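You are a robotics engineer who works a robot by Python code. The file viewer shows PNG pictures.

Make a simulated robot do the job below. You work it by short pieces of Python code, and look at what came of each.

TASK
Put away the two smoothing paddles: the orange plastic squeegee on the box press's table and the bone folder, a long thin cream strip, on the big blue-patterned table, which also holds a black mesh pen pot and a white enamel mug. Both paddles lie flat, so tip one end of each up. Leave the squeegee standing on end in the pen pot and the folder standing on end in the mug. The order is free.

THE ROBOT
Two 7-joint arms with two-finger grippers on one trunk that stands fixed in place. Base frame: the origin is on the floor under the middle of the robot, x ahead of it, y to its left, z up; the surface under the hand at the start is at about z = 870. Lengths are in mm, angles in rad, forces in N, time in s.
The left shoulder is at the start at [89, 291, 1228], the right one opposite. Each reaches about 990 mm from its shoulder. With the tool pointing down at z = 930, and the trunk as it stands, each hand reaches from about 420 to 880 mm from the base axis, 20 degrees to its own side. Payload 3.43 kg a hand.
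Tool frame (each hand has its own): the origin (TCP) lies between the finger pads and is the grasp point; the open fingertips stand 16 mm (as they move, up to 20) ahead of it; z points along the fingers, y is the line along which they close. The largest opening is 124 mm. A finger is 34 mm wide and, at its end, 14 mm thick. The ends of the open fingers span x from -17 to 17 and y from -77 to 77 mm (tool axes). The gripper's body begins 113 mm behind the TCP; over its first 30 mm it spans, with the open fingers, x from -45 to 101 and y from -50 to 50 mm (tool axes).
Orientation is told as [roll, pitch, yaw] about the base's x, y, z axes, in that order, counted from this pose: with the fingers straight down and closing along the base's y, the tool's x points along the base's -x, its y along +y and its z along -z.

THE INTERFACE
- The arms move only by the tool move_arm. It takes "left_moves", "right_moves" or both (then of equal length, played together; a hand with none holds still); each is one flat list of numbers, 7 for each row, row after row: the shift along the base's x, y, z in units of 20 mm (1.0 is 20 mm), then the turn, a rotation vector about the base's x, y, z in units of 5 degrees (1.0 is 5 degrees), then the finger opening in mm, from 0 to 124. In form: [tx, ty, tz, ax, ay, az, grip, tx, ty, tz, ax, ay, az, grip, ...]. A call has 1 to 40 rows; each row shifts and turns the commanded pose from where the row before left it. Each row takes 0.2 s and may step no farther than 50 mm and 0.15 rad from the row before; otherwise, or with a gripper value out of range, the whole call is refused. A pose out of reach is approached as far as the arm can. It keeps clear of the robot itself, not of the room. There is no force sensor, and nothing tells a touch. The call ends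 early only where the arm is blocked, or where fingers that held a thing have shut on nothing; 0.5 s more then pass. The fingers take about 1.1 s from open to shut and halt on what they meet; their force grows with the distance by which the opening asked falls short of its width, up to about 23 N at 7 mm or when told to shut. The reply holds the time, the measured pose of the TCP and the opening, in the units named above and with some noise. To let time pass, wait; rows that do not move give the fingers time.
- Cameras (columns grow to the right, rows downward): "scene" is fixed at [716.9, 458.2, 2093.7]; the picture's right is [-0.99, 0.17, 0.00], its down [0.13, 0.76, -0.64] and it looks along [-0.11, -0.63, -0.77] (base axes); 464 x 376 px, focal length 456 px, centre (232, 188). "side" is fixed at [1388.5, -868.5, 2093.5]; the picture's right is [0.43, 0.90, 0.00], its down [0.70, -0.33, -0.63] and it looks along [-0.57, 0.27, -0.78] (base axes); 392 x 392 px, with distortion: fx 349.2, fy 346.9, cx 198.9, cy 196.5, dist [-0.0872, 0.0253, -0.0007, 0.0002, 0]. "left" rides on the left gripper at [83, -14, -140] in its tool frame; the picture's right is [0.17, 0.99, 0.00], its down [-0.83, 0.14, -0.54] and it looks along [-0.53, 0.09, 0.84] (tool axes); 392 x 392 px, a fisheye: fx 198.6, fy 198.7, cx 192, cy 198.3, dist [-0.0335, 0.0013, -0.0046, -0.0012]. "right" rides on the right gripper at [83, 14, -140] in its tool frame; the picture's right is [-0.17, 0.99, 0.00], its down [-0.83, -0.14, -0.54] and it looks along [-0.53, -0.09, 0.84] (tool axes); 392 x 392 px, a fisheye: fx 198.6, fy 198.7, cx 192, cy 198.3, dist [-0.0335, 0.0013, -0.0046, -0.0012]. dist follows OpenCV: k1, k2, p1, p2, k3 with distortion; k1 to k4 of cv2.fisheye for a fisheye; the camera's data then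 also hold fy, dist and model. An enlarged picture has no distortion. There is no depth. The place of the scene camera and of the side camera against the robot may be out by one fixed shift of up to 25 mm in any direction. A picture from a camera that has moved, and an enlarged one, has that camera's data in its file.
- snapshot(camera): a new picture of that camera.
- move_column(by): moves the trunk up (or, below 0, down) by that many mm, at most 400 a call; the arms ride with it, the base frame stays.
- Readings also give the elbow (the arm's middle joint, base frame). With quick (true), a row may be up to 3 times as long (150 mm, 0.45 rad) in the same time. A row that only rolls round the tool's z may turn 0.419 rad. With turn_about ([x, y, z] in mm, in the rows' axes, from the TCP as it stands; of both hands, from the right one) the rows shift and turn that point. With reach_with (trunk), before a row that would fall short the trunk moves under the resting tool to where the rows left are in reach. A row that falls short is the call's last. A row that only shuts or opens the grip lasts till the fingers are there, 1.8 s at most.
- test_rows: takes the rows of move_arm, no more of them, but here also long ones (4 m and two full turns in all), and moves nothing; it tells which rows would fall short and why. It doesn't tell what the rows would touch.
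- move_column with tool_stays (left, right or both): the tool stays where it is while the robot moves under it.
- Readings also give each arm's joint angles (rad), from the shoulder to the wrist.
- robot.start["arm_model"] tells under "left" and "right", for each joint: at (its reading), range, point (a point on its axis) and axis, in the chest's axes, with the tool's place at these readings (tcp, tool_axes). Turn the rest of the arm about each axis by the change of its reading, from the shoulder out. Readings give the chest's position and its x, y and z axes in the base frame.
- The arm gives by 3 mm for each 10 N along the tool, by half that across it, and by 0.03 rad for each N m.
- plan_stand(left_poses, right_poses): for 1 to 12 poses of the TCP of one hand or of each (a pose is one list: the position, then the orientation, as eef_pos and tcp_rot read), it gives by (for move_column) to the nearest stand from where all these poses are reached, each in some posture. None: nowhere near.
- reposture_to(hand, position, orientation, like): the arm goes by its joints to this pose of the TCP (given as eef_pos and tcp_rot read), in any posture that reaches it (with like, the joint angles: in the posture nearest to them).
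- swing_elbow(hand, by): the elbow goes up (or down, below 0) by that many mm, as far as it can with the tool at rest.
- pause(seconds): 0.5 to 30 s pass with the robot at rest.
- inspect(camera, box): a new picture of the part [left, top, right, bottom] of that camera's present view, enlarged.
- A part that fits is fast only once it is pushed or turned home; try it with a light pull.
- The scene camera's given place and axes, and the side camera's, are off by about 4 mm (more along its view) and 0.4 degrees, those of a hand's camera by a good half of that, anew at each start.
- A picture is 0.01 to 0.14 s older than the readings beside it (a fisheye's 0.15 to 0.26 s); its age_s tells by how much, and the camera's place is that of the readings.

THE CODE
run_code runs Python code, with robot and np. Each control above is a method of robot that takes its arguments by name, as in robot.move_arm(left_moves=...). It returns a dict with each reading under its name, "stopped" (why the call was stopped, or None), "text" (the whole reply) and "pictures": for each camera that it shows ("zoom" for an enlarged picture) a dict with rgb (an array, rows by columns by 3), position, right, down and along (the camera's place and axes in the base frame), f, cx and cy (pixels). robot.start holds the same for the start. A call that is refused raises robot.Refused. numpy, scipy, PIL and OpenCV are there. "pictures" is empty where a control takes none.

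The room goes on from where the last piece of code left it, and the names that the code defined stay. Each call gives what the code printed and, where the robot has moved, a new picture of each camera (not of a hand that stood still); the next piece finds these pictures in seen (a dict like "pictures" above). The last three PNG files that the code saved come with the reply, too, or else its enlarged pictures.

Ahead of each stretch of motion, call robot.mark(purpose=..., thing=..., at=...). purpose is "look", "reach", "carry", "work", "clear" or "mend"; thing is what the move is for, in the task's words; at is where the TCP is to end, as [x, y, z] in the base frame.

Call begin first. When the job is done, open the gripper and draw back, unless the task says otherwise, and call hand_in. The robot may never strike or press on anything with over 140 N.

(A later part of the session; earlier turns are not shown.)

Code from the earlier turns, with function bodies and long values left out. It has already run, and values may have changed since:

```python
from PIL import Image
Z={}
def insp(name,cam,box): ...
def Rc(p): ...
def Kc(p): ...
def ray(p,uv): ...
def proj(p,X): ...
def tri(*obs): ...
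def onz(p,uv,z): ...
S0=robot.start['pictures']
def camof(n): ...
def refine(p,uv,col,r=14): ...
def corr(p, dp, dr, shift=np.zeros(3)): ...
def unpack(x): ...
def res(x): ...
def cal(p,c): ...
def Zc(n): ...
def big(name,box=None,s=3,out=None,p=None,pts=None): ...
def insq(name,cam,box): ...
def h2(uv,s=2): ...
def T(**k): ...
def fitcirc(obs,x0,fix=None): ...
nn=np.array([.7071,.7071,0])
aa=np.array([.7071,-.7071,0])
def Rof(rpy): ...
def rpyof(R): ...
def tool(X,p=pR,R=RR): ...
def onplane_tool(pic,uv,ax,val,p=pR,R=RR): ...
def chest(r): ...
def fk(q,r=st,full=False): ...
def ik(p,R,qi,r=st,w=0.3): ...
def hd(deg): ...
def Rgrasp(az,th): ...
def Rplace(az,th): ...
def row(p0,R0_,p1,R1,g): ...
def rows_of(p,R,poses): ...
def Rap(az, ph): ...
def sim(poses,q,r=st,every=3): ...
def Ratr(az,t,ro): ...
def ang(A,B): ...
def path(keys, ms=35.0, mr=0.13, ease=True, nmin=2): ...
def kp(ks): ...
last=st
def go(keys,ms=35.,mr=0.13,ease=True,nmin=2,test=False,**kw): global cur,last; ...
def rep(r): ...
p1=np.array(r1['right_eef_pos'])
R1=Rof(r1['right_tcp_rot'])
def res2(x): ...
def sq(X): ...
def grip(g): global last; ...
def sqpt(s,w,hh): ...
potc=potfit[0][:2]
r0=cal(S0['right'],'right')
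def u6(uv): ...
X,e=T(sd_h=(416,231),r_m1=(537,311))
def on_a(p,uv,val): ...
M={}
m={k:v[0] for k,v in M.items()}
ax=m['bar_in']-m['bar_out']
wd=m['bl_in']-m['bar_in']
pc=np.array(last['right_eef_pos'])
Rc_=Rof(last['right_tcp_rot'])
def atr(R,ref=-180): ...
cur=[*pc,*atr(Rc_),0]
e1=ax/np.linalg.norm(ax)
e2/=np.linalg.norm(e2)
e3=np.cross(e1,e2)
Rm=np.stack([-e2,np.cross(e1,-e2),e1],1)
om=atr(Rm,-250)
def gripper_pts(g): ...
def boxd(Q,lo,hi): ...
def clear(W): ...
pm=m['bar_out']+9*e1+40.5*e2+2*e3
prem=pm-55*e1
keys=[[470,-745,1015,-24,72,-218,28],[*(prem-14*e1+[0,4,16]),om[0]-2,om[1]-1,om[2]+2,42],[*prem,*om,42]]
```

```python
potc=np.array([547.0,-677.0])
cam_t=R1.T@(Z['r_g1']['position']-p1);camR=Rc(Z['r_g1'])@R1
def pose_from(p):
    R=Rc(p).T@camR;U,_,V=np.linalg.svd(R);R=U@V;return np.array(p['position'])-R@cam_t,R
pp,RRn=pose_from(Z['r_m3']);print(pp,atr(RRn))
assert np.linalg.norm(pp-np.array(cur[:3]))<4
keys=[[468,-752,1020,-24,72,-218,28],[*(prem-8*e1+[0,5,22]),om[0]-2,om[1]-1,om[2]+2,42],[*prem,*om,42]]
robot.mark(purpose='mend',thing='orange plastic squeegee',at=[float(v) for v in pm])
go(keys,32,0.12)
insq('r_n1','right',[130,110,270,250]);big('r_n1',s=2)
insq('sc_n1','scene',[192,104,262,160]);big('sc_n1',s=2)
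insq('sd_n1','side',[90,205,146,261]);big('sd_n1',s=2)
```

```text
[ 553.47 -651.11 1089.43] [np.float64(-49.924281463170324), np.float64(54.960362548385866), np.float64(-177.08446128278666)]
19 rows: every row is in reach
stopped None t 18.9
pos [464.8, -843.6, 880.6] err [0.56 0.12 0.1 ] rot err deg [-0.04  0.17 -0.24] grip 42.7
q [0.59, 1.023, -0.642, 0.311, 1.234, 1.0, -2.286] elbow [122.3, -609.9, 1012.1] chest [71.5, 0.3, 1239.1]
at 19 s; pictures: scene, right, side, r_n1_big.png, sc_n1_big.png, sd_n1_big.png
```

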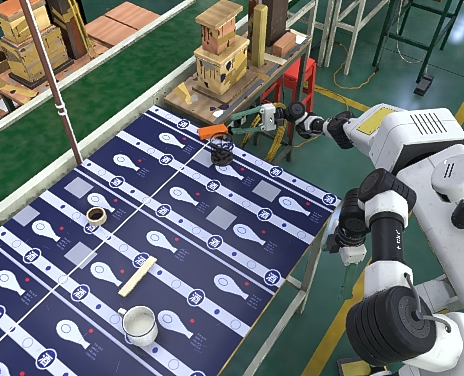

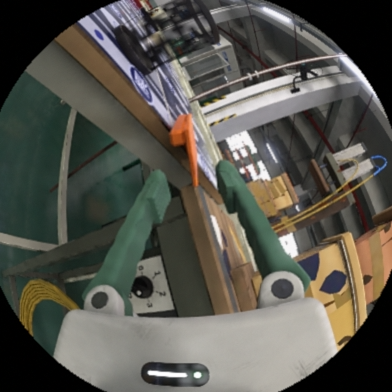

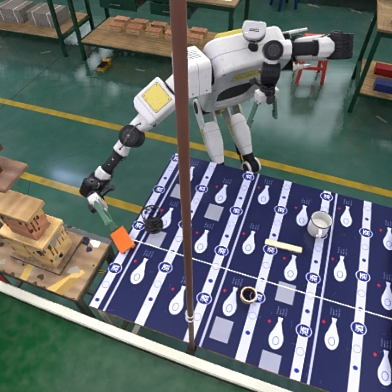

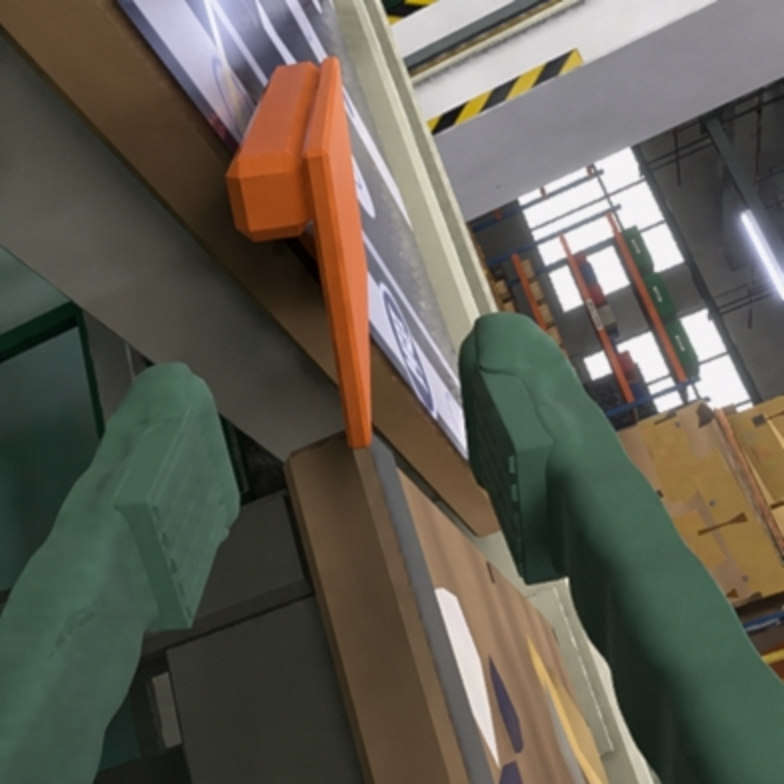

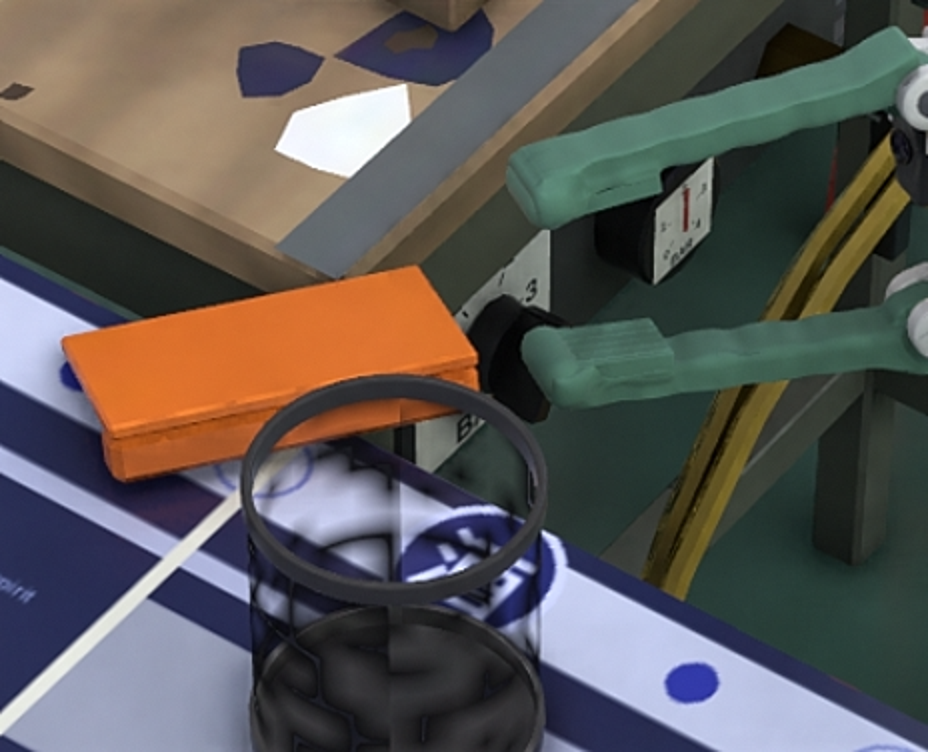

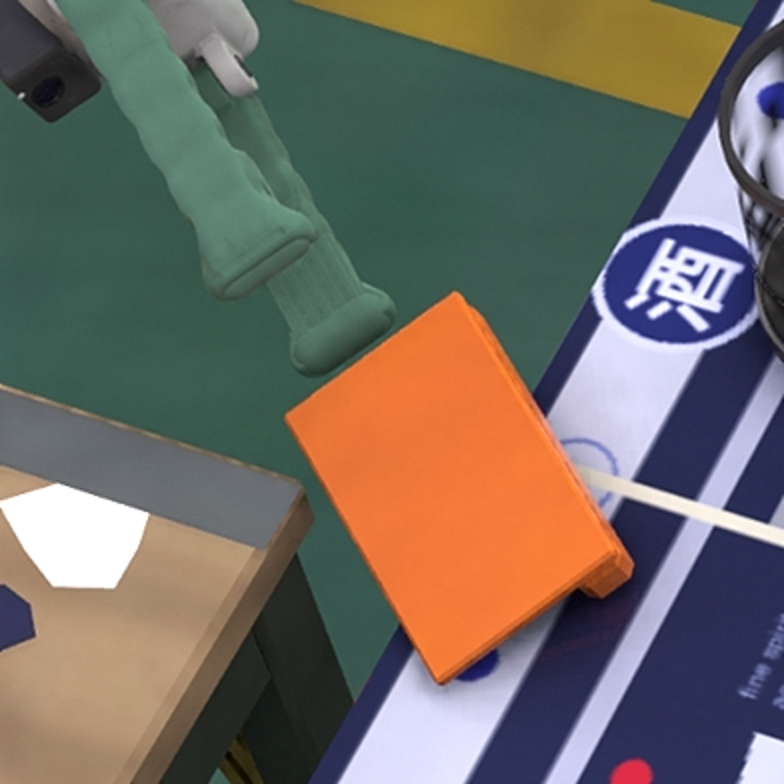

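```python
def now(): return np.array(last['right_eef_pos']),Rof(last['right_tcp_rot'])
p3,R3=now()
N={}
N['bar_out']=T(r_n1=(324,152),sc_n1=(477,355),sd_n1=(456,292))
N['bl_out']=T(r_n1=(370,444),sc_n1=(418,266),sd_n1=(286,416))
N['bar_in']=T(r_n1=(337,58),sc_n1=(112,430),sd_n1=(617,549))
N['bl_in']=T(sc_n1=(63,339),sd_n1=(438,679))
N['press']=T(r_n1=(376,444),sc_n1=(338,278),sd_n1=(302,484))
for k,v in N.items(): print(k,v,tool(v[0],p3,R3))
Xb=N['press'][0]+[0,4,-20];print(tool(Xb,p3,R3),proj(Zc('r_n1'),Xb)*2)
print([onplane_tool(Zc('r_n1'),h2(uv),2,47,p3,R3) for uv in [(228,178),(238,232),(255,241),(300,235),(350,447)]])
for ro in (-254,-230,-200):
  for azv in (7,-20):
    ks=[[*pm,*om,42],[505,-835,940,7,75,-254,0],[520,-770,1070,azv,30,(ro-254)/2,0],[547,-677,1100,azv,0,ro,0],[547,-677,978,azv,0,ro,0]]
    print(ro,azv);go(ks,test=True)
q=sim(path([cur]+ks),np.array(last['right_joint angles']),last)
```

```text
bar_out (array([ 505.01, -799.16,  893.99]), [0.7, 0.6, 0.8]) [41.27  2.46 45.41]
bl_out (array([ 513.02, -858.58,  875.78]), [0.5, 0.5, 0.7]) [-21.38   1.54  45.97]
bar_in (array([ 612.73, -784.9 ,  894.55]), [0.7, 0.8, 0.3]) [ 42.14   3.76 154.06]
bl_in (array([ 619.99, -844.83,  874.89]), [0.4, 0.4]) [-21.32   1.54 153.83]
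press (array([ 535.48, -863.65,  871.54]), [3.4, 1.8, 1.9]) [-30.08  -0.19  67.64]
[-31.79 -20.5   68.32] [[284.95 450.57]]
[array([ 39.82, -15.97,  47.  ]), array([ 29.46, -16.41,  47.  ]), array([ 27.18, -13.53,  47.  ]), array([26.87, -4.62, 47.  ]), array([-21.45,  -2.73,  47.  ])]
-254 7
20 rows: every row is in reach
-254 -20
21 rows: every row is in reach
-230 7
20 rows: every row is in reach
-230 -20
22 rows: every row is in reach
-200 7
22 rows: every row is in reach
-200 -20
24 rows: every row is in reach
0 [ 476. -842.  880.] [ 0.62  1.02 -0.66  0.31  1.21  1.   -2.31] 0.0 elb [ 128. -609. 1013.] wr [ 233. -874.  882.]
3 [ 507. -835.  923.] [ 0.49  1.48 -1.03  0.94  1.07  0.47 -2.43] 0.0 elb [ 101. -671. 1164.] wr [ 269. -866.  968.]
6 [ 507. -825.  991.] [ 0.4   1.98 -1.07  1.44  0.75  0.25 -2.33] 0.0 elb [ 123. -655. 1350.] wr [ 294. -828. 1113.]
9 [ 511. -806. 1032.] [ 0.36  2.26 -0.96  1.67  0.42  0.14 -1.98] 0.0 elb [ 149. -605. 1445.] wr [ 334. -773. 1197.]
12 [ 517. -780. 1062.] [ 0.3   2.44 -0.8   1.71  0.13  0.25 -1.54] 0.0 elb [ 181. -556. 1494.] wr [ 385. -734. 1262.]
15 [ 529. -739. 1084.] [ 0.18  2.56 -0.63  1.58 -0.06  0.61 -1.19] 0.0 elb [ 226. -519. 1508.] wr [ 456. -712. 1316.]
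18 [ 544. -685. 1098.] [ 0.04  2.57 -0.33  1.39 -0.51  0.95 -1.07] 0.0 elb [ 270. -509. 1490.] wr [ 535. -682. 1343.]
21 [ 547. -677. 1012.] [-0.1   2.5  -0.25  1.41 -0.48  0.84 -0.99] 0.0 elb [ 297. -528. 1451.] wr [ 547. -677. 1257.]
23 [ 547. -677.  978.] [-0.15  2.47 -0.23  1.41 -0.46  0.78 -0.97] 0.0 elb [ 305. -537. 1433.] wr [ 547. -677. 1223.]
at 19 s; pictures: scene, side
```

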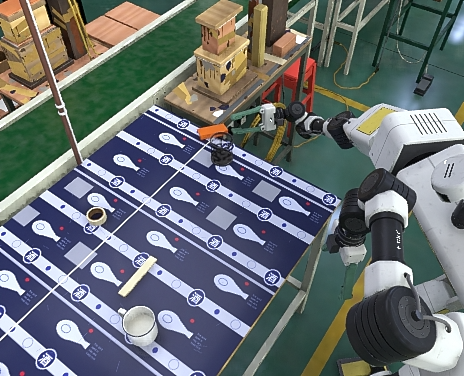

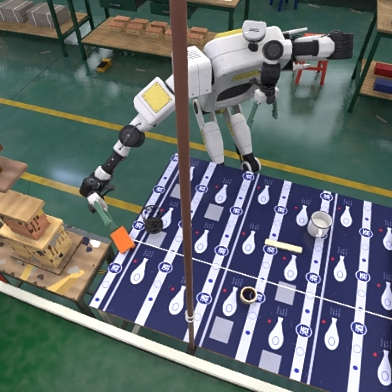

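```python
pm=prem+56.5*e1-1.0*e2
robot.mark(purpose='mend',thing='orange plastic squeegee',at=[float(v) for v in pm])
go([[*pm,*om,40]],ms=18)
if last['stopped'] is None and np.abs(np.array(last['right_eef_pos'])-pm).max()<3:
    grip(0)
insq('r_n2','right',[130,90,270,230]);big('r_n2',s=2)
insq('sc_n2','scene',[192,104,262,160]);big('sc_n2',s=2)
insq('sd_n2','side',[90,205,146,261]);big('sd_n2',s=2)
```

```text
6 rows: every row is in reach
stopped None t 20.5
pos [520.4, -836.3, 881.2] err [ 0.27 -0.94  0.73] rot err deg [ 0.04  0.01 -0.17] grip 39.7
q [0.752, 1.018, -0.822, 0.304, 1.148, 0.927, -2.346] elbow [155.1, -606.4, 1015.0] chest [71.9, 0.2, 1239.1]
stopped None t 21.2
pos [520.4, -836.4, 881.3] err [ 0.27 -1.04  0.83] rot err deg [ 0.04  0.01 -0.17] grip 4.7
q [0.752, 1.018, -0.822, 0.304, 1.148, 0.925, -2.346] elbow [155.1, -606.4, 1015.0] chest [71.9, 0.2, 1239.1]
at 21 s; pictures: scene, right, side, r_n2_big.png, sc_n2_big.png, sd_n2_big.png
```

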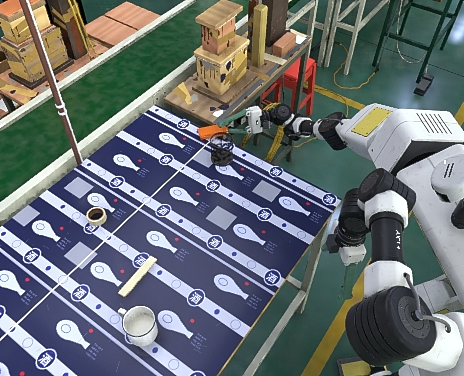

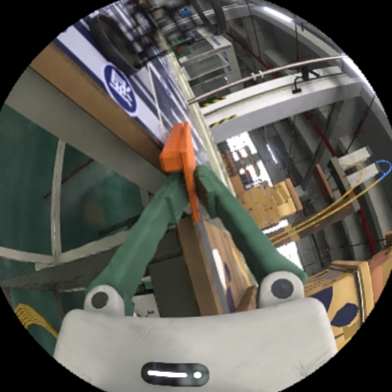

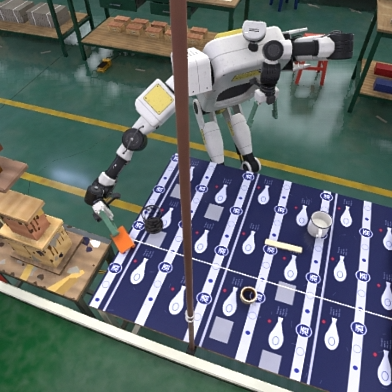

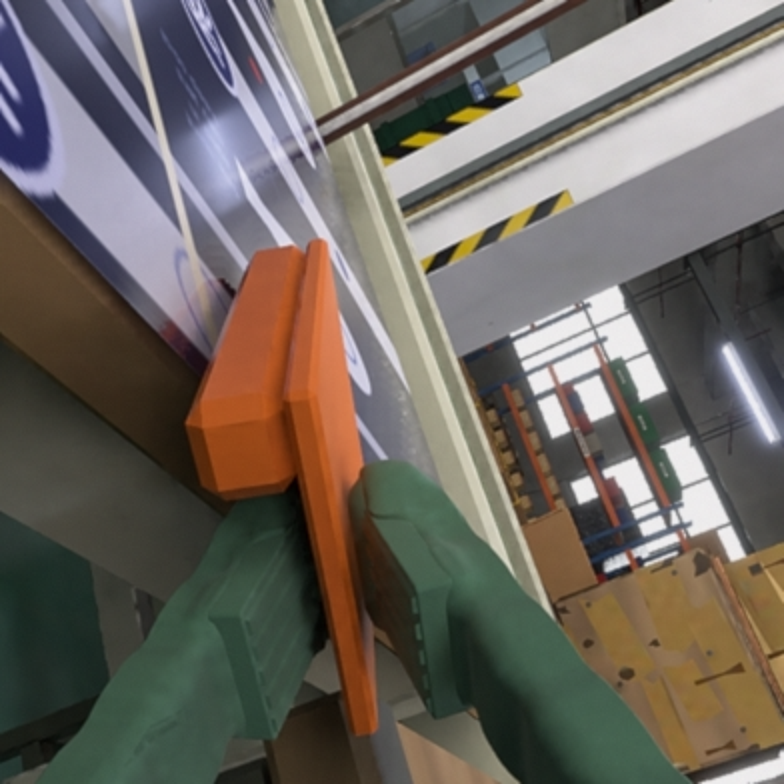

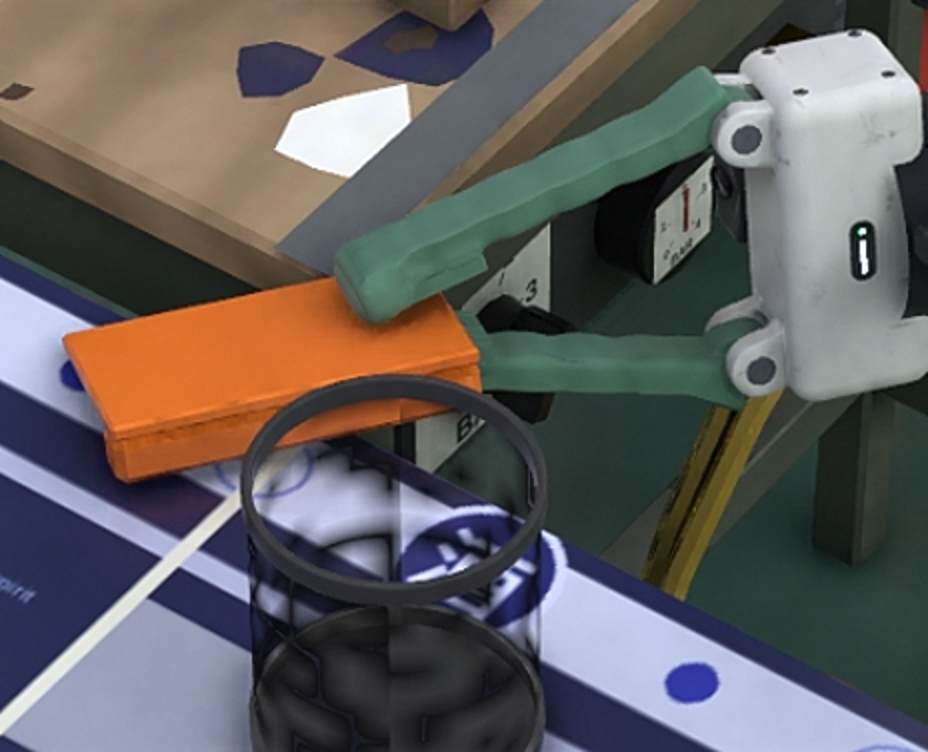

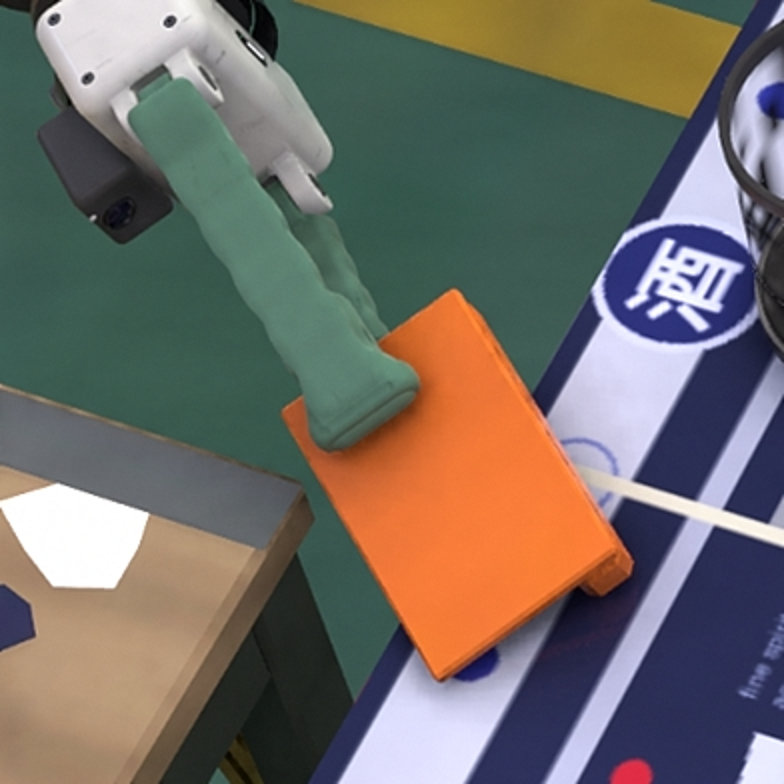

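```python
p4,R4=now()
N={}
N['bar_out']=T(r_n2=(315,394),sc_n2=(479,352),sd_n2=(454,289))
N['bl_out']=T(r_n2=(378,730),sd_n2=(281,411))
N['bar_in']=T(r_n2=(327,240),sc_n2=(113,431),sd_n2=(617,546))
N['bl_in']=T(sc_n2=(63,337),sd_n2=(437,676))
for k,v in N.items(): print(k,v,tool(v[0],p4,R4))
held=np.array([(x,y,z) for z in np.linspace(-12,98,12) for x,y in [(-23,2),(-23,-2),(-5,0),(10,0),(24,-16),(40,-16),(40,2)]])
cen=np.array([8.8,-5.0,98.])
of=[0,0,-245];Rf=Ratr(*of)
pab=np.r_[potc,968+22]-Rf@cen;print(pab)
keys=[[524,-831,915,7.5,78,-255,0],[556,-812,985,7,45,-258,0],[566,-772,1085,4,16,-252,0],[pab[0]+4,pab[1]-26,pab[2]+20,1,3,-246,0],[*pab,*of,0]]
poses=path([cur]+keys,26,0.10)
ok=True
for p,R,g in poses:
    c=clear(p+gripper_pts(5)@R.T);d=clear(p+held@R.T)
    print(p.round(0),{k:round(v) for k,v in c.items()},'held',round(d['table']),round(d['pot']))
go(keys,26,0.10,test=True)
```

```text
bar_out (array([ 503.93, -799.89,  893.74]), [0.2, 0.2, 0.4]) [ 40.25   1.26 -11.73]
bl_out (array([ 511.74, -859.49,  876.57]), [0.7, 0.7]) [-22.27   1.44 -11.52]
bar_in (array([ 611.75, -785.01,  893.21]), [0.4, 0.5, 0.6]) [41.18  1.07 97.11]
bl_in (array([ 619.81, -844.72,  875.95]), [0.6, 0.6]) [-21.5    1.2   97.55]
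[ 547.81 -687.09 1088.  ]
[ 520. -835.  886.] {'table': 14, 'press': 11, 'stack': 130, 'hose': 24, 'pot': 93} held 3 69
[ 522. -833.  898.] {'table': 18, 'press': 12, 'stack': 130, 'hose': 43, 'pot': 92} held 8 68
[ 524. -831.  913.] {'table': 28, 'press': 22, 'stack': 130, 'hose': 70, 'pot': 90} held 14 66
[ 527. -829.  926.] {'table': 38, 'press': 33, 'stack': 128, 'hose': 93, 'pot': 88} held 18 64
[ 532. -826.  938.] {'table': 46, 'press': 43, 'stack': 126, 'hose': 104, 'pot': 85} held 20 63
[ 539. -823.  948.] {'table': 54, 'press': 54, 'stack': 123, 'hose': 115, 'pot': 83} held 23 61
[ 545. -820.  959.] {'table': 62, 'press': 65, 'stack': 122, 'hose': 125, 'pot': 80} held 25 58
[ 551. -817.  970.] {'table': 72, 'press': 77, 'stack': 123, 'hose': 137, 'pot': 77} held 29 56
[ 556. -813.  983.] {'table': 84, 'press': 90, 'stack': 126, 'hose': 150, 'pot': 73} held 36 52
[ 558. -808.  999.] {'table': 100, 'press': 107, 'stack': 128, 'hose': 166, 'pot': 69} held 47 49
[ 561. -802. 1019.] {'table': 120, 'press': 127, 'stack': 127, 'hose': 185, 'pot': 69} held 62 46
[ 563. -796. 1039.] {'table': 141, 'press': 149, 'stack': 133, 'hose': 206, 'pot': 75} held 78 44
[ 565. -789. 1059.] {'table': 162, 'press': 171, 'stack': 147, 'hose': 227, 'pot': 85} held 95 40
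[ 566. -779. 1076.] {'table': 180, 'press': 191, 'stack': 166, 'hose': 246, 'pot': 95} held 110 35
[ 566. -768. 1088.] {'table': 193, 'press': 208, 'stack': 182, 'hose': 261, 'pot': 103} held 120 31
[ 562. -750. 1098.] {'table': 205, 'press': 225, 'stack': 200, 'hose': 273, 'pot': 110} held 129 34
[ 555. -729. 1106.] {'table': 214, 'press': 242, 'stack': 223, 'hose': 285, 'pot': 117} held 136 40
[ 550. -705. 1105.] {'table': 215, 'press': 251, 'stack': 247, 'hose': 290, 'pot': 118} held 136 39
[ 549. -693. 1094.] {'table': 204, 'press': 248, 'stack': 258, 'hose': 283, 'pot': 107} held 125 28
[ 548. -687. 1088.] {'table': 198, 'press': 246, 'stack': 264, 'hose': 278, 'pot': 101} held 119 22
20 rows: every row is in reach
at 21 s; pictures: scene, side
```

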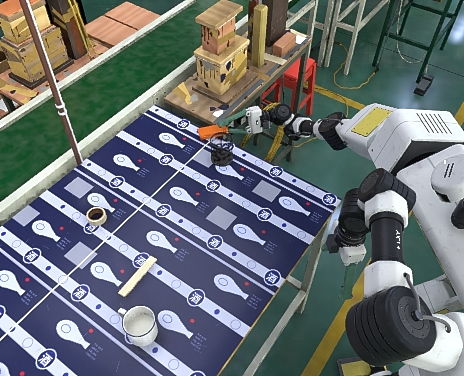

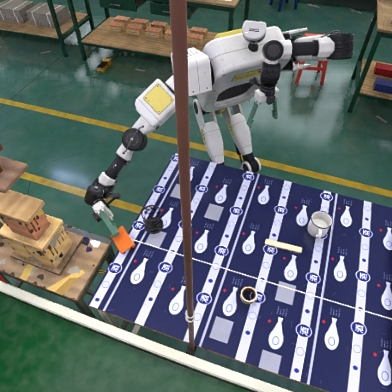

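```python
robot.mark(purpose='carry',thing='orange plastic squeegee',at=[float(pab[0]),float(pab[1]),976.])
go(keys[:2],26,0.10)
insq('r_n3','right',[130,90,270,230]);big('r_n3',s=2)
```

```text
10 rows: every row is in reach
stopped None t 23.8
pos [558.0, -810.2, 983.4] err [ 2.   1.8 -1.6] rot err deg [-0.03  0.08 -0.17] grip 4.7
q [0.792, 1.765, -0.639, 1.316, -0.408, 0.485, -3.018] elbow [99.1, -672.3, 1290.8] chest [72.0, 0.4, 1239.9]
at 24 s; pictures: scene, right, side, r_n3_big.png
```

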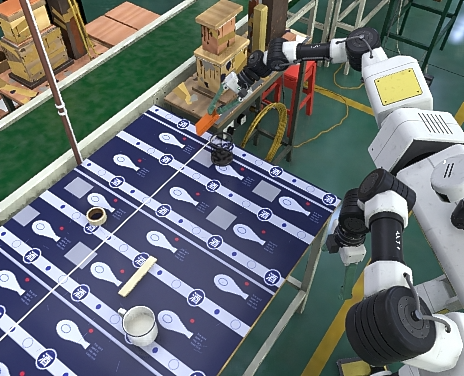

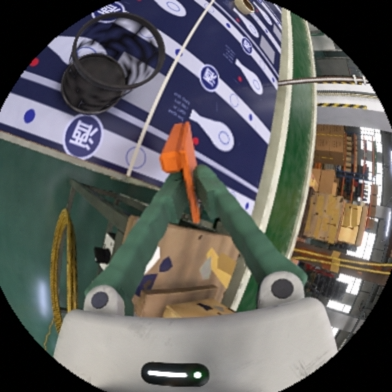

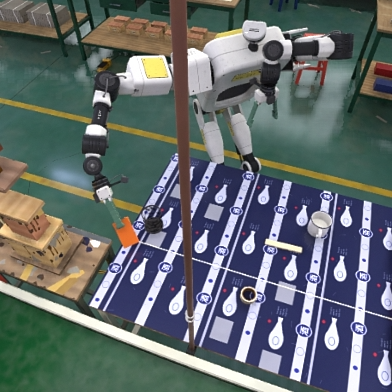

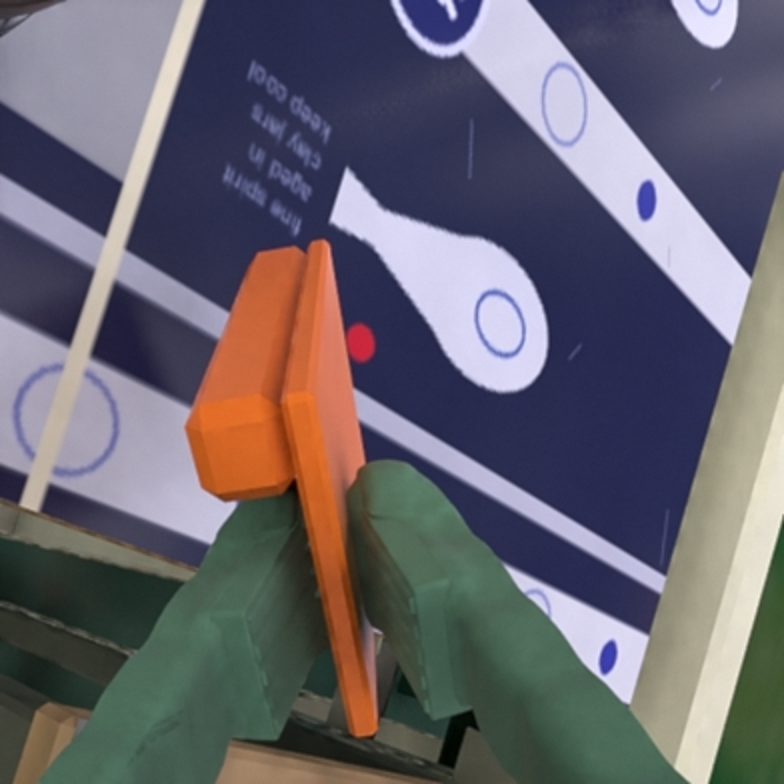

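```python
of=[0,0,-228];Rf=Ratr(*of)
pab=np.r_[potc,968+22]-Rf@cen;print(pab)
keys=[[564,-775,1085,4,16,-240,0],[pab[0]+4,pab[1]-26,pab[2]+20,1,3,-230,0],[*pab,*of,0]]
print([round(clear(p+held@R.T)['pot']) for p,R,g in path([cur]+keys,26,0.10)])
go(keys+[[pab[0],pab[1],972,*of,0]],26,0.10,test=True)
go(keys,26,0.10)
insq('r_n4','right',[120,70,280,230]);big('r_n4',s=2)
insq('sc_n4','scene',[180,102,260,172]);big('sc_n4',s=2)
insq('sd_n4','side',[118,178,180,240]);big('sd_n4',s=2)
```

```text
[ 544.83 -686.89 1088.  ]
[52, 52, 53, 52, 49, 44, 40, 37, 36, 41, 39, 28, 22]
18 rows: every row is in reach
13 rows: every row is in reach
stopped None t 26.9
pos [546.6, -687.2, 1087.1] err [ 1.77 -0.31 -0.9 ] rot err deg [-0.17  0.07  0.16] grip 4.7
q [-0.054, 2.396, 0.049, 1.218, -1.096, 0.852, -2.255] elbow [279.1, -552.3, 1445.2] chest [71.8, 0.6, 1239.6]
at 27 s; pictures: scene, right, side, r_n4_big.png, sc_n4_big.png, sd_n4_big.png
```

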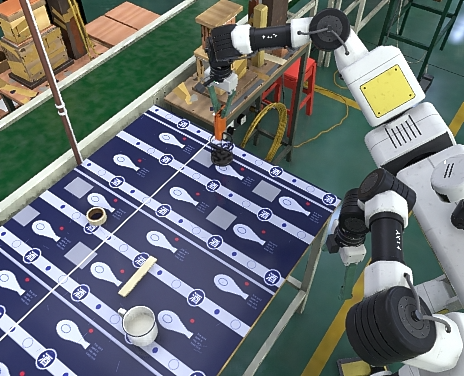

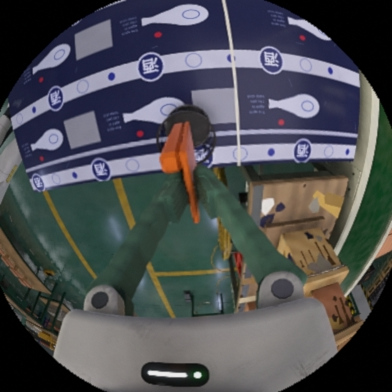

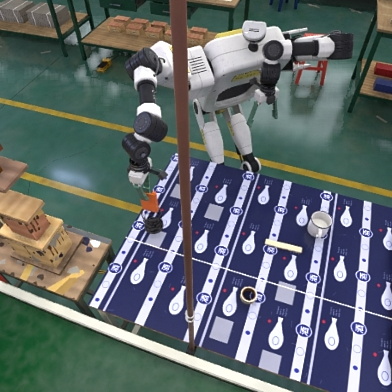

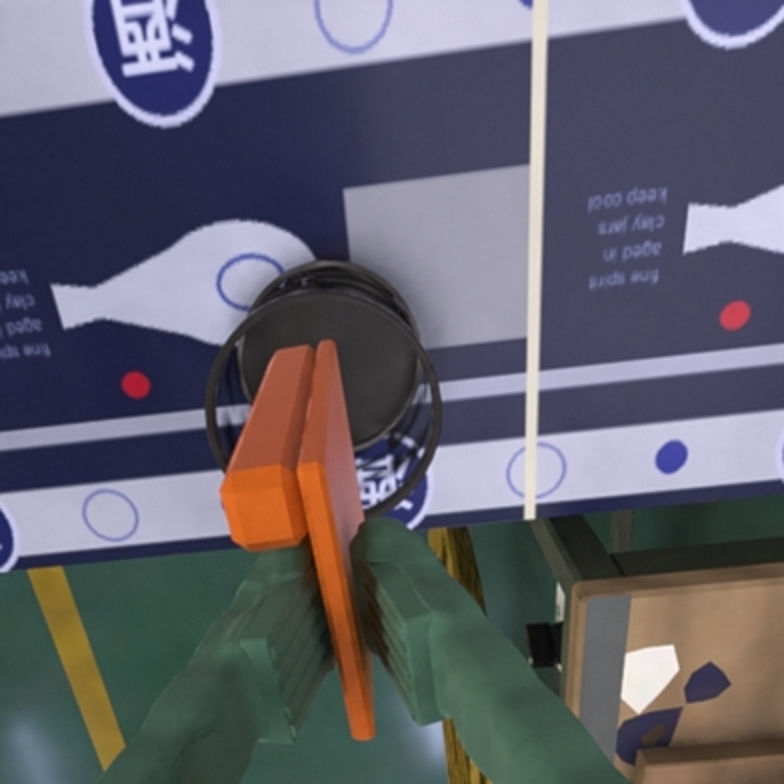

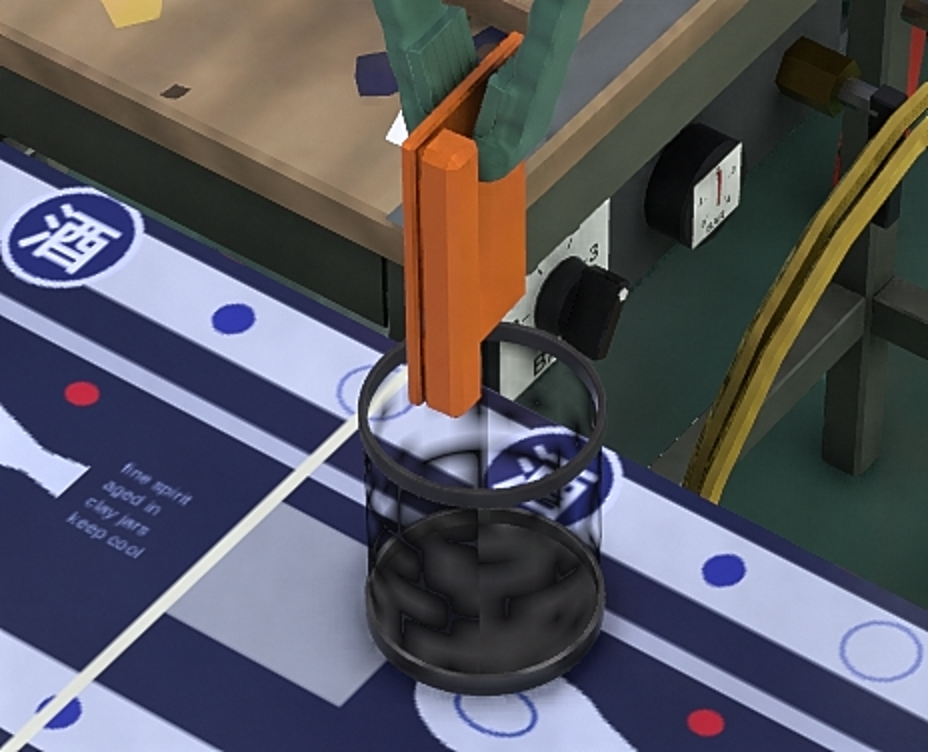

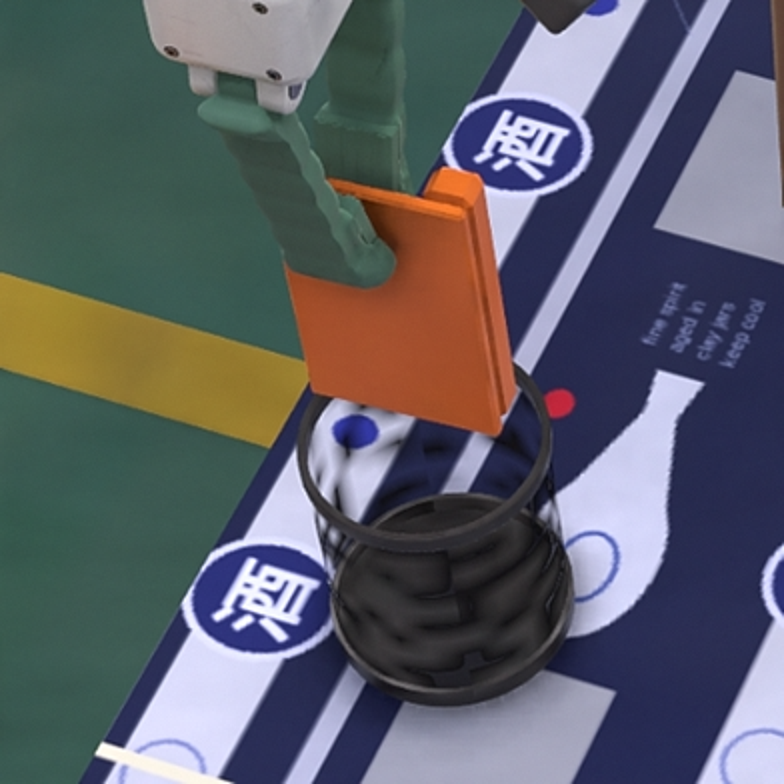

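```python
p5,R5=now()
pf5=fitcirc({'sc_n4':[(535,338),(364,410),(602,410),(482,497),(395,357),(400,472),(565,472)],'sd_n4':[(303,455),(548,447),(420,543),(345,522),(505,513),(530,388)],'r_n4':[(211,410),(436,400),(315,294),(245,327),(400,325),(410,485)]},[545,-675,965,40]);print(pf5)
N={}
N['bar_top']=T(r_n4=(323,463),sc_n4=(403,146),sd_n4=(464,211))
N['bar_low']=T(r_n4=(335,341),sc_n4=(410,402),sd_n4=(497,435))
N['bl_low']=T(sc_n4=(517,288),sd_n4=(311,392))
N['bl_top']=T(r_n4=(355,739),sc_n4=(523,37))
for k,v in N.items(): print(k,v,tool(v[0],p5,R5))
print('pot in tool',tool(pf5[0][:3],p5,R5))
print('floor',fitcirc({'sc_pot3':[(465,402),(400,412),(540,415)],'sd_pot3':[(400,374),(330,388),(470,380)]},[547,-677,875,38]))
for n,uv in [('sc_pot2',(465,402)),('sd_pot2',(365,379))]:
    print([(z,np.linalg.norm(onz(Zc(n),h2(uv),z)[:2]-[546.1,-678.2]).round(1)) for z in (872,874,876,878)])
```

```text
(array([ 547.16, -676.65,  965.38,   39.09]), np.float64(1.0108550293407532))
bar_top (array([ 572.96, -659.07, 1100.28]), [1.0, 0.8, 0.7]) [ 38.5    0.89 -13.29]
bar_low (array([ 572.99, -660.15,  990.39]), [0.8, 0.4, 0.5]) [38.05  1.52 96.6 ]
bl_low (array([ 531.09, -706.93,  990.18]), [0.1, 0.1]) [-24.76   1.51  96.99]
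bl_top (array([ 528.85, -702.85, 1100.43]), [0.8, 0.8]) [-23.54  -2.78 -13.27]
pot in tool [  8.6   -6.74 121.69]
floor (array([ 545.59, -679.15,  863.2 ,   47.07]), np.float64(0.9727604577294073))
[(872, np.float64(40.1)), (874, np.float64(38.1)), (876, np.float64(36.2)), (878, np.float64(34.2))]
[(872, np.float64(41.2)), (874, np.float64(39.8)), (876, np.float64(38.3)), (878, np.float64(36.8))]
at 27 s; pictures: none, as the robot has not moved
```

```python
d=R5@np.array([2.0,-1.5,0]);tx,ty=cur[0]+d[0],cur[1]+d[1]
robot.mark(purpose='carry',thing='orange plastic squeegee',at=[float(tx),float(ty),973.5])
go([[tx,ty,1072,*of,0],[tx,ty,973.5,*of,0]],ms=22)
insq('r_n5','right',[110,70,290,250]);big('r_n5',s=2)
insq('sc_n5','scene',[190,116,254,172]);big('sc_n5',s=2)
insq('sd_n5','side',[126,190,176,240]);big('sd_n5',s=2)
```

```text
8 rows: every row is in reach
stopped None t 28.8
pos [545.9, -684.0, 973.5] err [0.86 0.39 0.  ] rot err deg [-0.08 -0.    0.28] grip 4.7
q [-0.192, 2.274, 0.12, 1.323, -0.935, 0.654, -2.117] elbow [283.5, -584.2, 1392.6] chest [71.9, 0.2, 1239.6]
at 29 s; pictures: scene, right, side, r_n5_big.png, sc_n5_big.png, sd_n5_big.png
```

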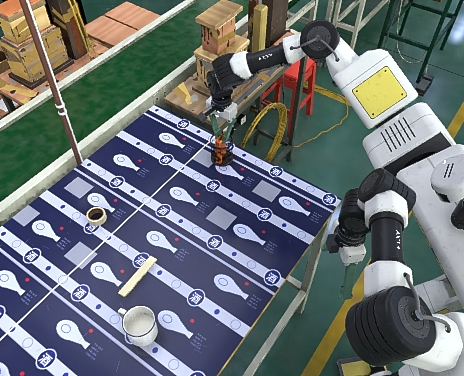

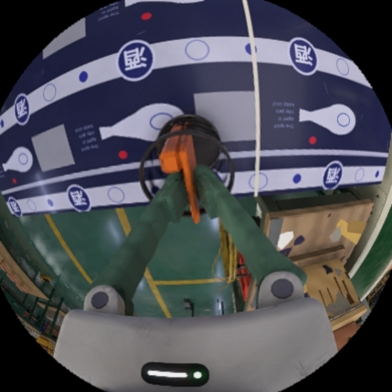

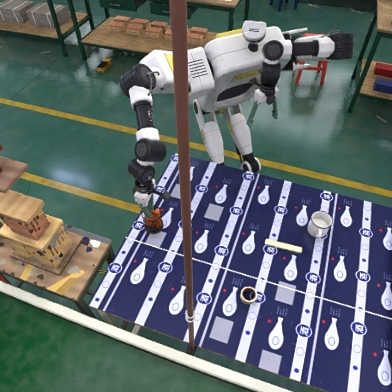

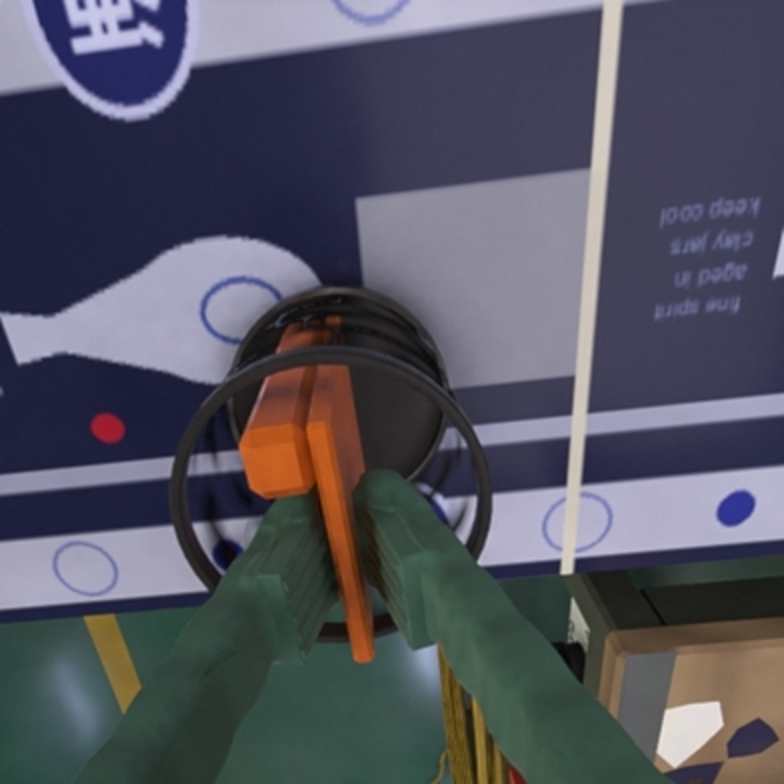

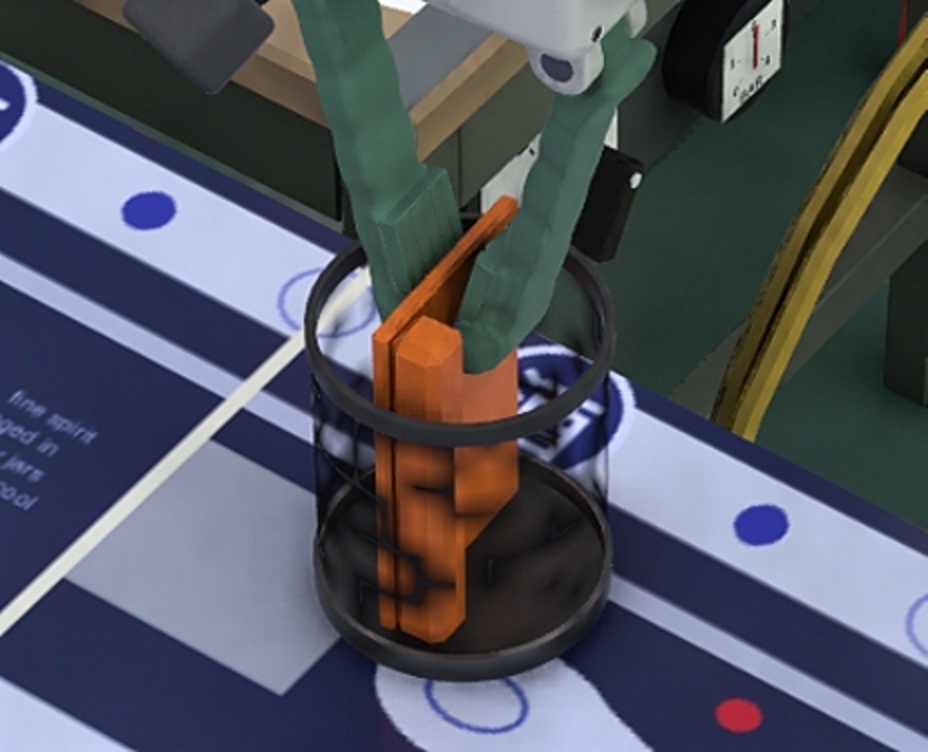

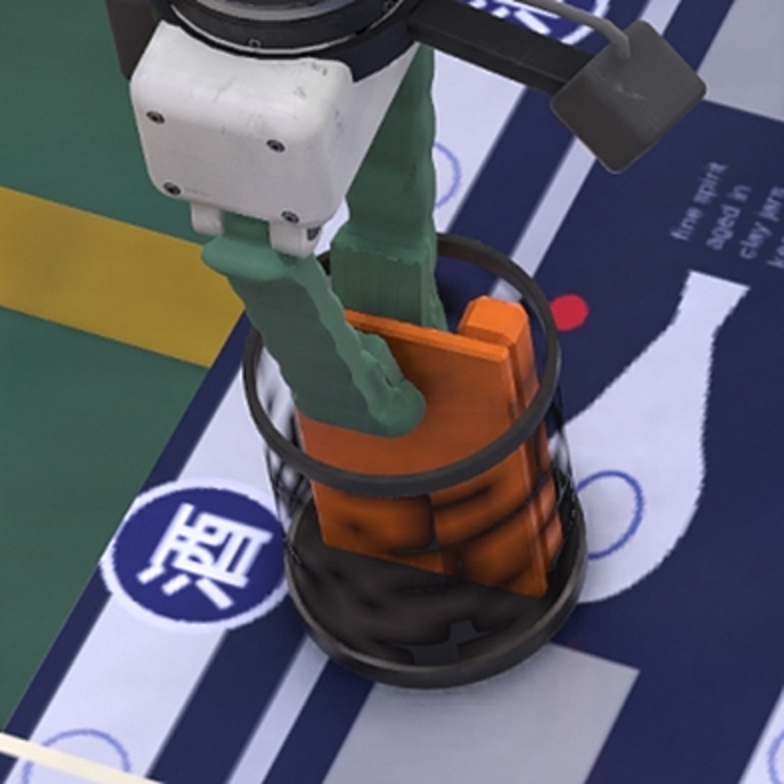

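```python
robot.mark(purpose='clear',thing='orange plastic squeegee',at=[float(tx),float(ty),1075.])
grip(14)
go([[tx,ty,1010,*of,14],[tx+8,ty+10,1075,*of,36]],ms=30)
insq('sc_n6','scene',[190,116,254,172]);big('sc_n6',s=2)
insq('sd_n6','side',[126,190,176,240]);big('sd_n6',s=2)
FO={}
FO['a_near']=T(sc_fo2=(741,138),sd_fo2=(104,240))
FO['a_far']=T(sc_fo2=(660,88),sd_fo2=(88,311))
FO['b_near']=T(sc_fo2=(263,692),sd_fo2=(675,381))
FO['b_far']=T(sc_fo2=(177,634),sd_fo2=(664,455))
fA=(FO['a_near'][0]+FO['a_far'][0])/2;fB=(FO['b_near'][0]+FO['b_far'][0])/2
fa=(fB-fA);print(fA,fB,np.linalg.norm(fa));fa/=np.linalg.norm(fa);azf=np.degrees(np.arctan2(fa[1],fa[0]));print(azf)
def P6(p,o): return [float(v) for v in [*p,*rpyof(Ratr(*o))]]
for nm,g in [('B',fB-44*fa),('A',fA+42*fa)]:
    g=g.copy();g[2]=888
    print(nm,g,robot.plan_stand(right_poses=[P6(g,[azf,0,-180])])['text'])
    for dx in (15,30): print(dx,robot.plan_stand(right_poses=[P6(g+[dx,0,0],[azf,0,-180])])['text'])
```

```text
stopped None t 29.5
pos [543.7, -684.8, 973.3] err [-1.34 -0.41 -0.2 ] rot err deg [-0.08 -0.    0.28] grip 14.2
q [-0.188, 2.272, 0.119, 1.326, -0.935, 0.651, -2.115] elbow [282.3, -585.4, 1394.6] chest [71.8, 0.3, 1239.6]
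6 rows: every row is in reach
stopped None t 31.1
pos [554.7, -674.3, 1074.9] err [ 1.66  0.09 -0.1 ] rot err deg [-0.07 -0.17  0.28] grip 35.6
q [-0.07, 2.389, 0.082, 1.251, -1.073, 0.819, -2.203] elbow [279.9, -550.4, 1437.5] chest [71.8, 0.4, 1239.4]
[ 819.83 -292.13  879.09] [ 917.97 -184.86  879.17] 145.38696255048512
47.5440793542381
B [ 888.27 -217.32  888.  ] by: None
15 by: None
30 by: None
A [ 848.18 -261.14  888.  ] by: None
15 by: None
30 by: None
at 31 s; pictures: scene, right, side, sc_n6_big.png, sd_n6_big.png
```

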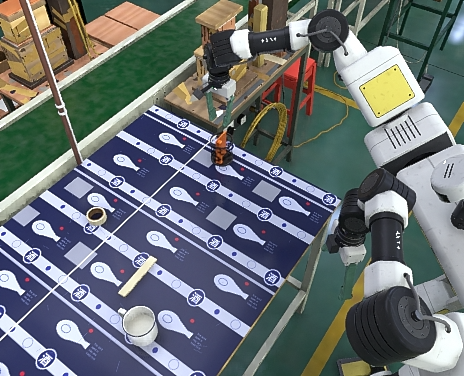

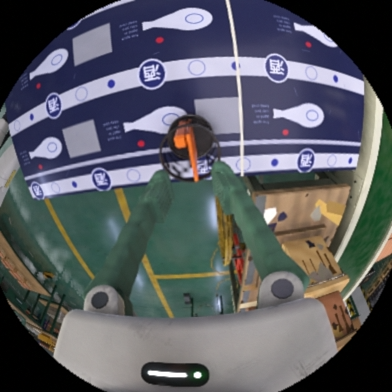

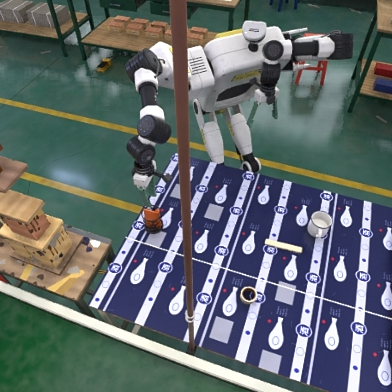

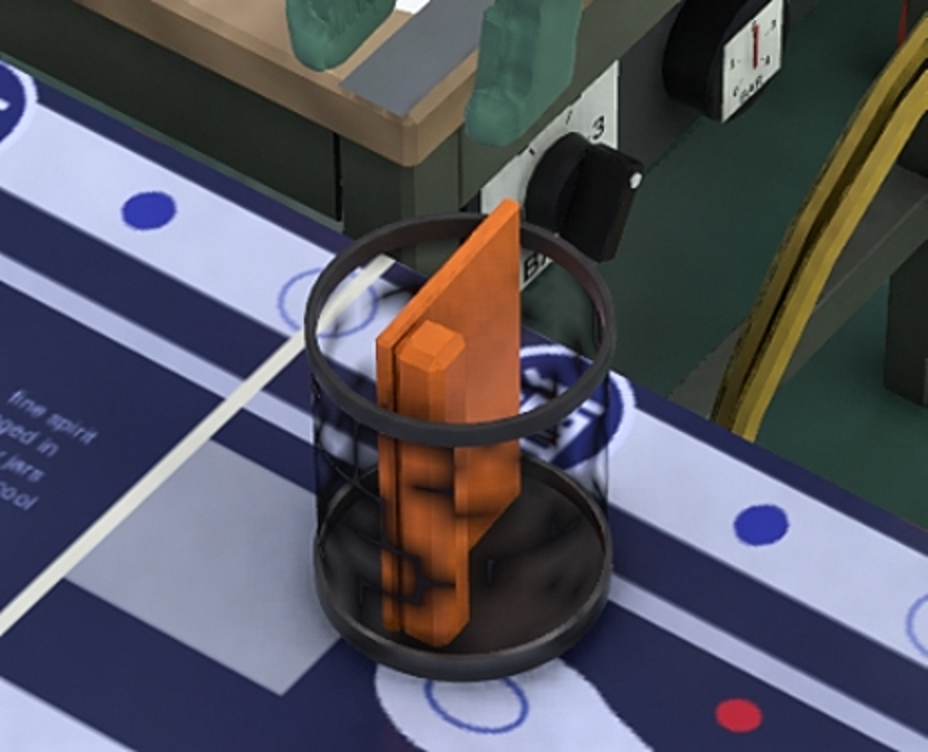

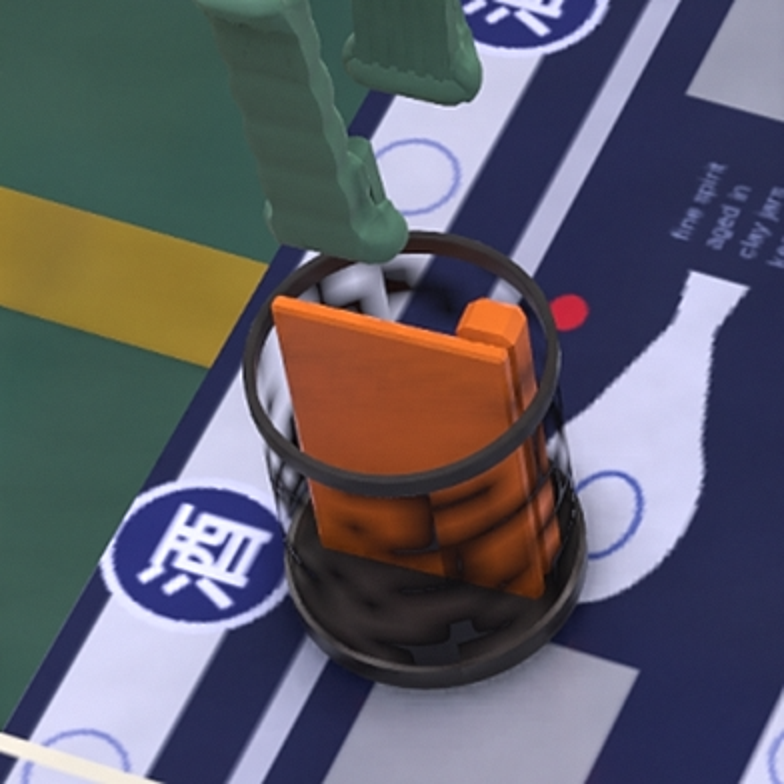

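```python
for s in (12,20,28,36):
    g=fA+s*fa;g[2]=888
    print(s,g,[(t,robot.plan_stand(right_poses=[P6(g,[azf,t,-180])]).get('by')) for t in (0,3,6,10,15)])
for x in (780,800,815,830,845):
    print(x,robot.plan_stand(right_poses=[P6([x,-280,888],[azf,0,-180])])['text'],robot.plan_stand(right_poses=[P6([x,-280,700],[azf,0,-180])])['text'])
p6,R6=now()
for s in (12,20,28,36):
    g=fA+s*fa;g[2]=888
    print(s,robot.test_rows(right_moves=rows_of(p6,R6,[(g,Ratr(azf,0,-180),36)]))['text'])
```

```text
12 [ 827.93 -283.27  888.  ] [(0, -200.0), (3, -200.0), (6, -200.0), (10, -200.0), (15, -200.0)]
20 [ 833.33 -277.37  888.  ] [(0, None), (3, -200.0), (6, -200.0), (10, -200.0), (15, -200.0)]
28 [ 838.73 -271.47  888.  ] [(0, None), (3, None), (6, -200.0), (10, -200.0), (15, -300.0)]
36 [ 844.13 -265.57  888.  ] [(0, None), (3, None), (6, -200.0), (10, -200.0), (15, -300.0)]
780 by: -200.0 by: -300.0
800 by: -100.0 by: -300.0
815 by: -200.0 by: -300.0
830 by: None by: -300.0
845 by: None by: -300.0
12 right hand would fall short: row 1 (row 1: joint 2, 5 at its end (1 is at the shoulder); short by 242.0 mm and 0.0 rad; the last pose is in reach with the trunk moved by -50.0 mm; with reach_with the robot looks for a place from which the rows are in reach)
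20 right hand would fall short: row 1 (row 1: joint 2, 5 at its end (1 is at the shoulder); short by 249.0 mm and 0.0 rad; the last pose is in reach with the trunk moved by -50.0 mm; with reach_with the robot looks for a place from which the rows are in reach)
28 right hand would fall short: row 1 (row 1: joint 2, 5 at its end (1 is at the shoulder); short by 261.0 mm and 0.0 rad; the last pose is in reach with the trunk moved by -50.0 mm; with reach_with the robot looks for a place from which the rows are in reach)
36 right hand would fall short: row 1 (row 1: joint 2, 5 at its end (1 is at the shoulder); short by 268.0 mm and 0.0 rad; the last pose is in reach with the trunk moved by -100.0 mm; with reach_with the robot looks for a place from which the rows are in reach)
at 31 s; pictures: scene, side
```

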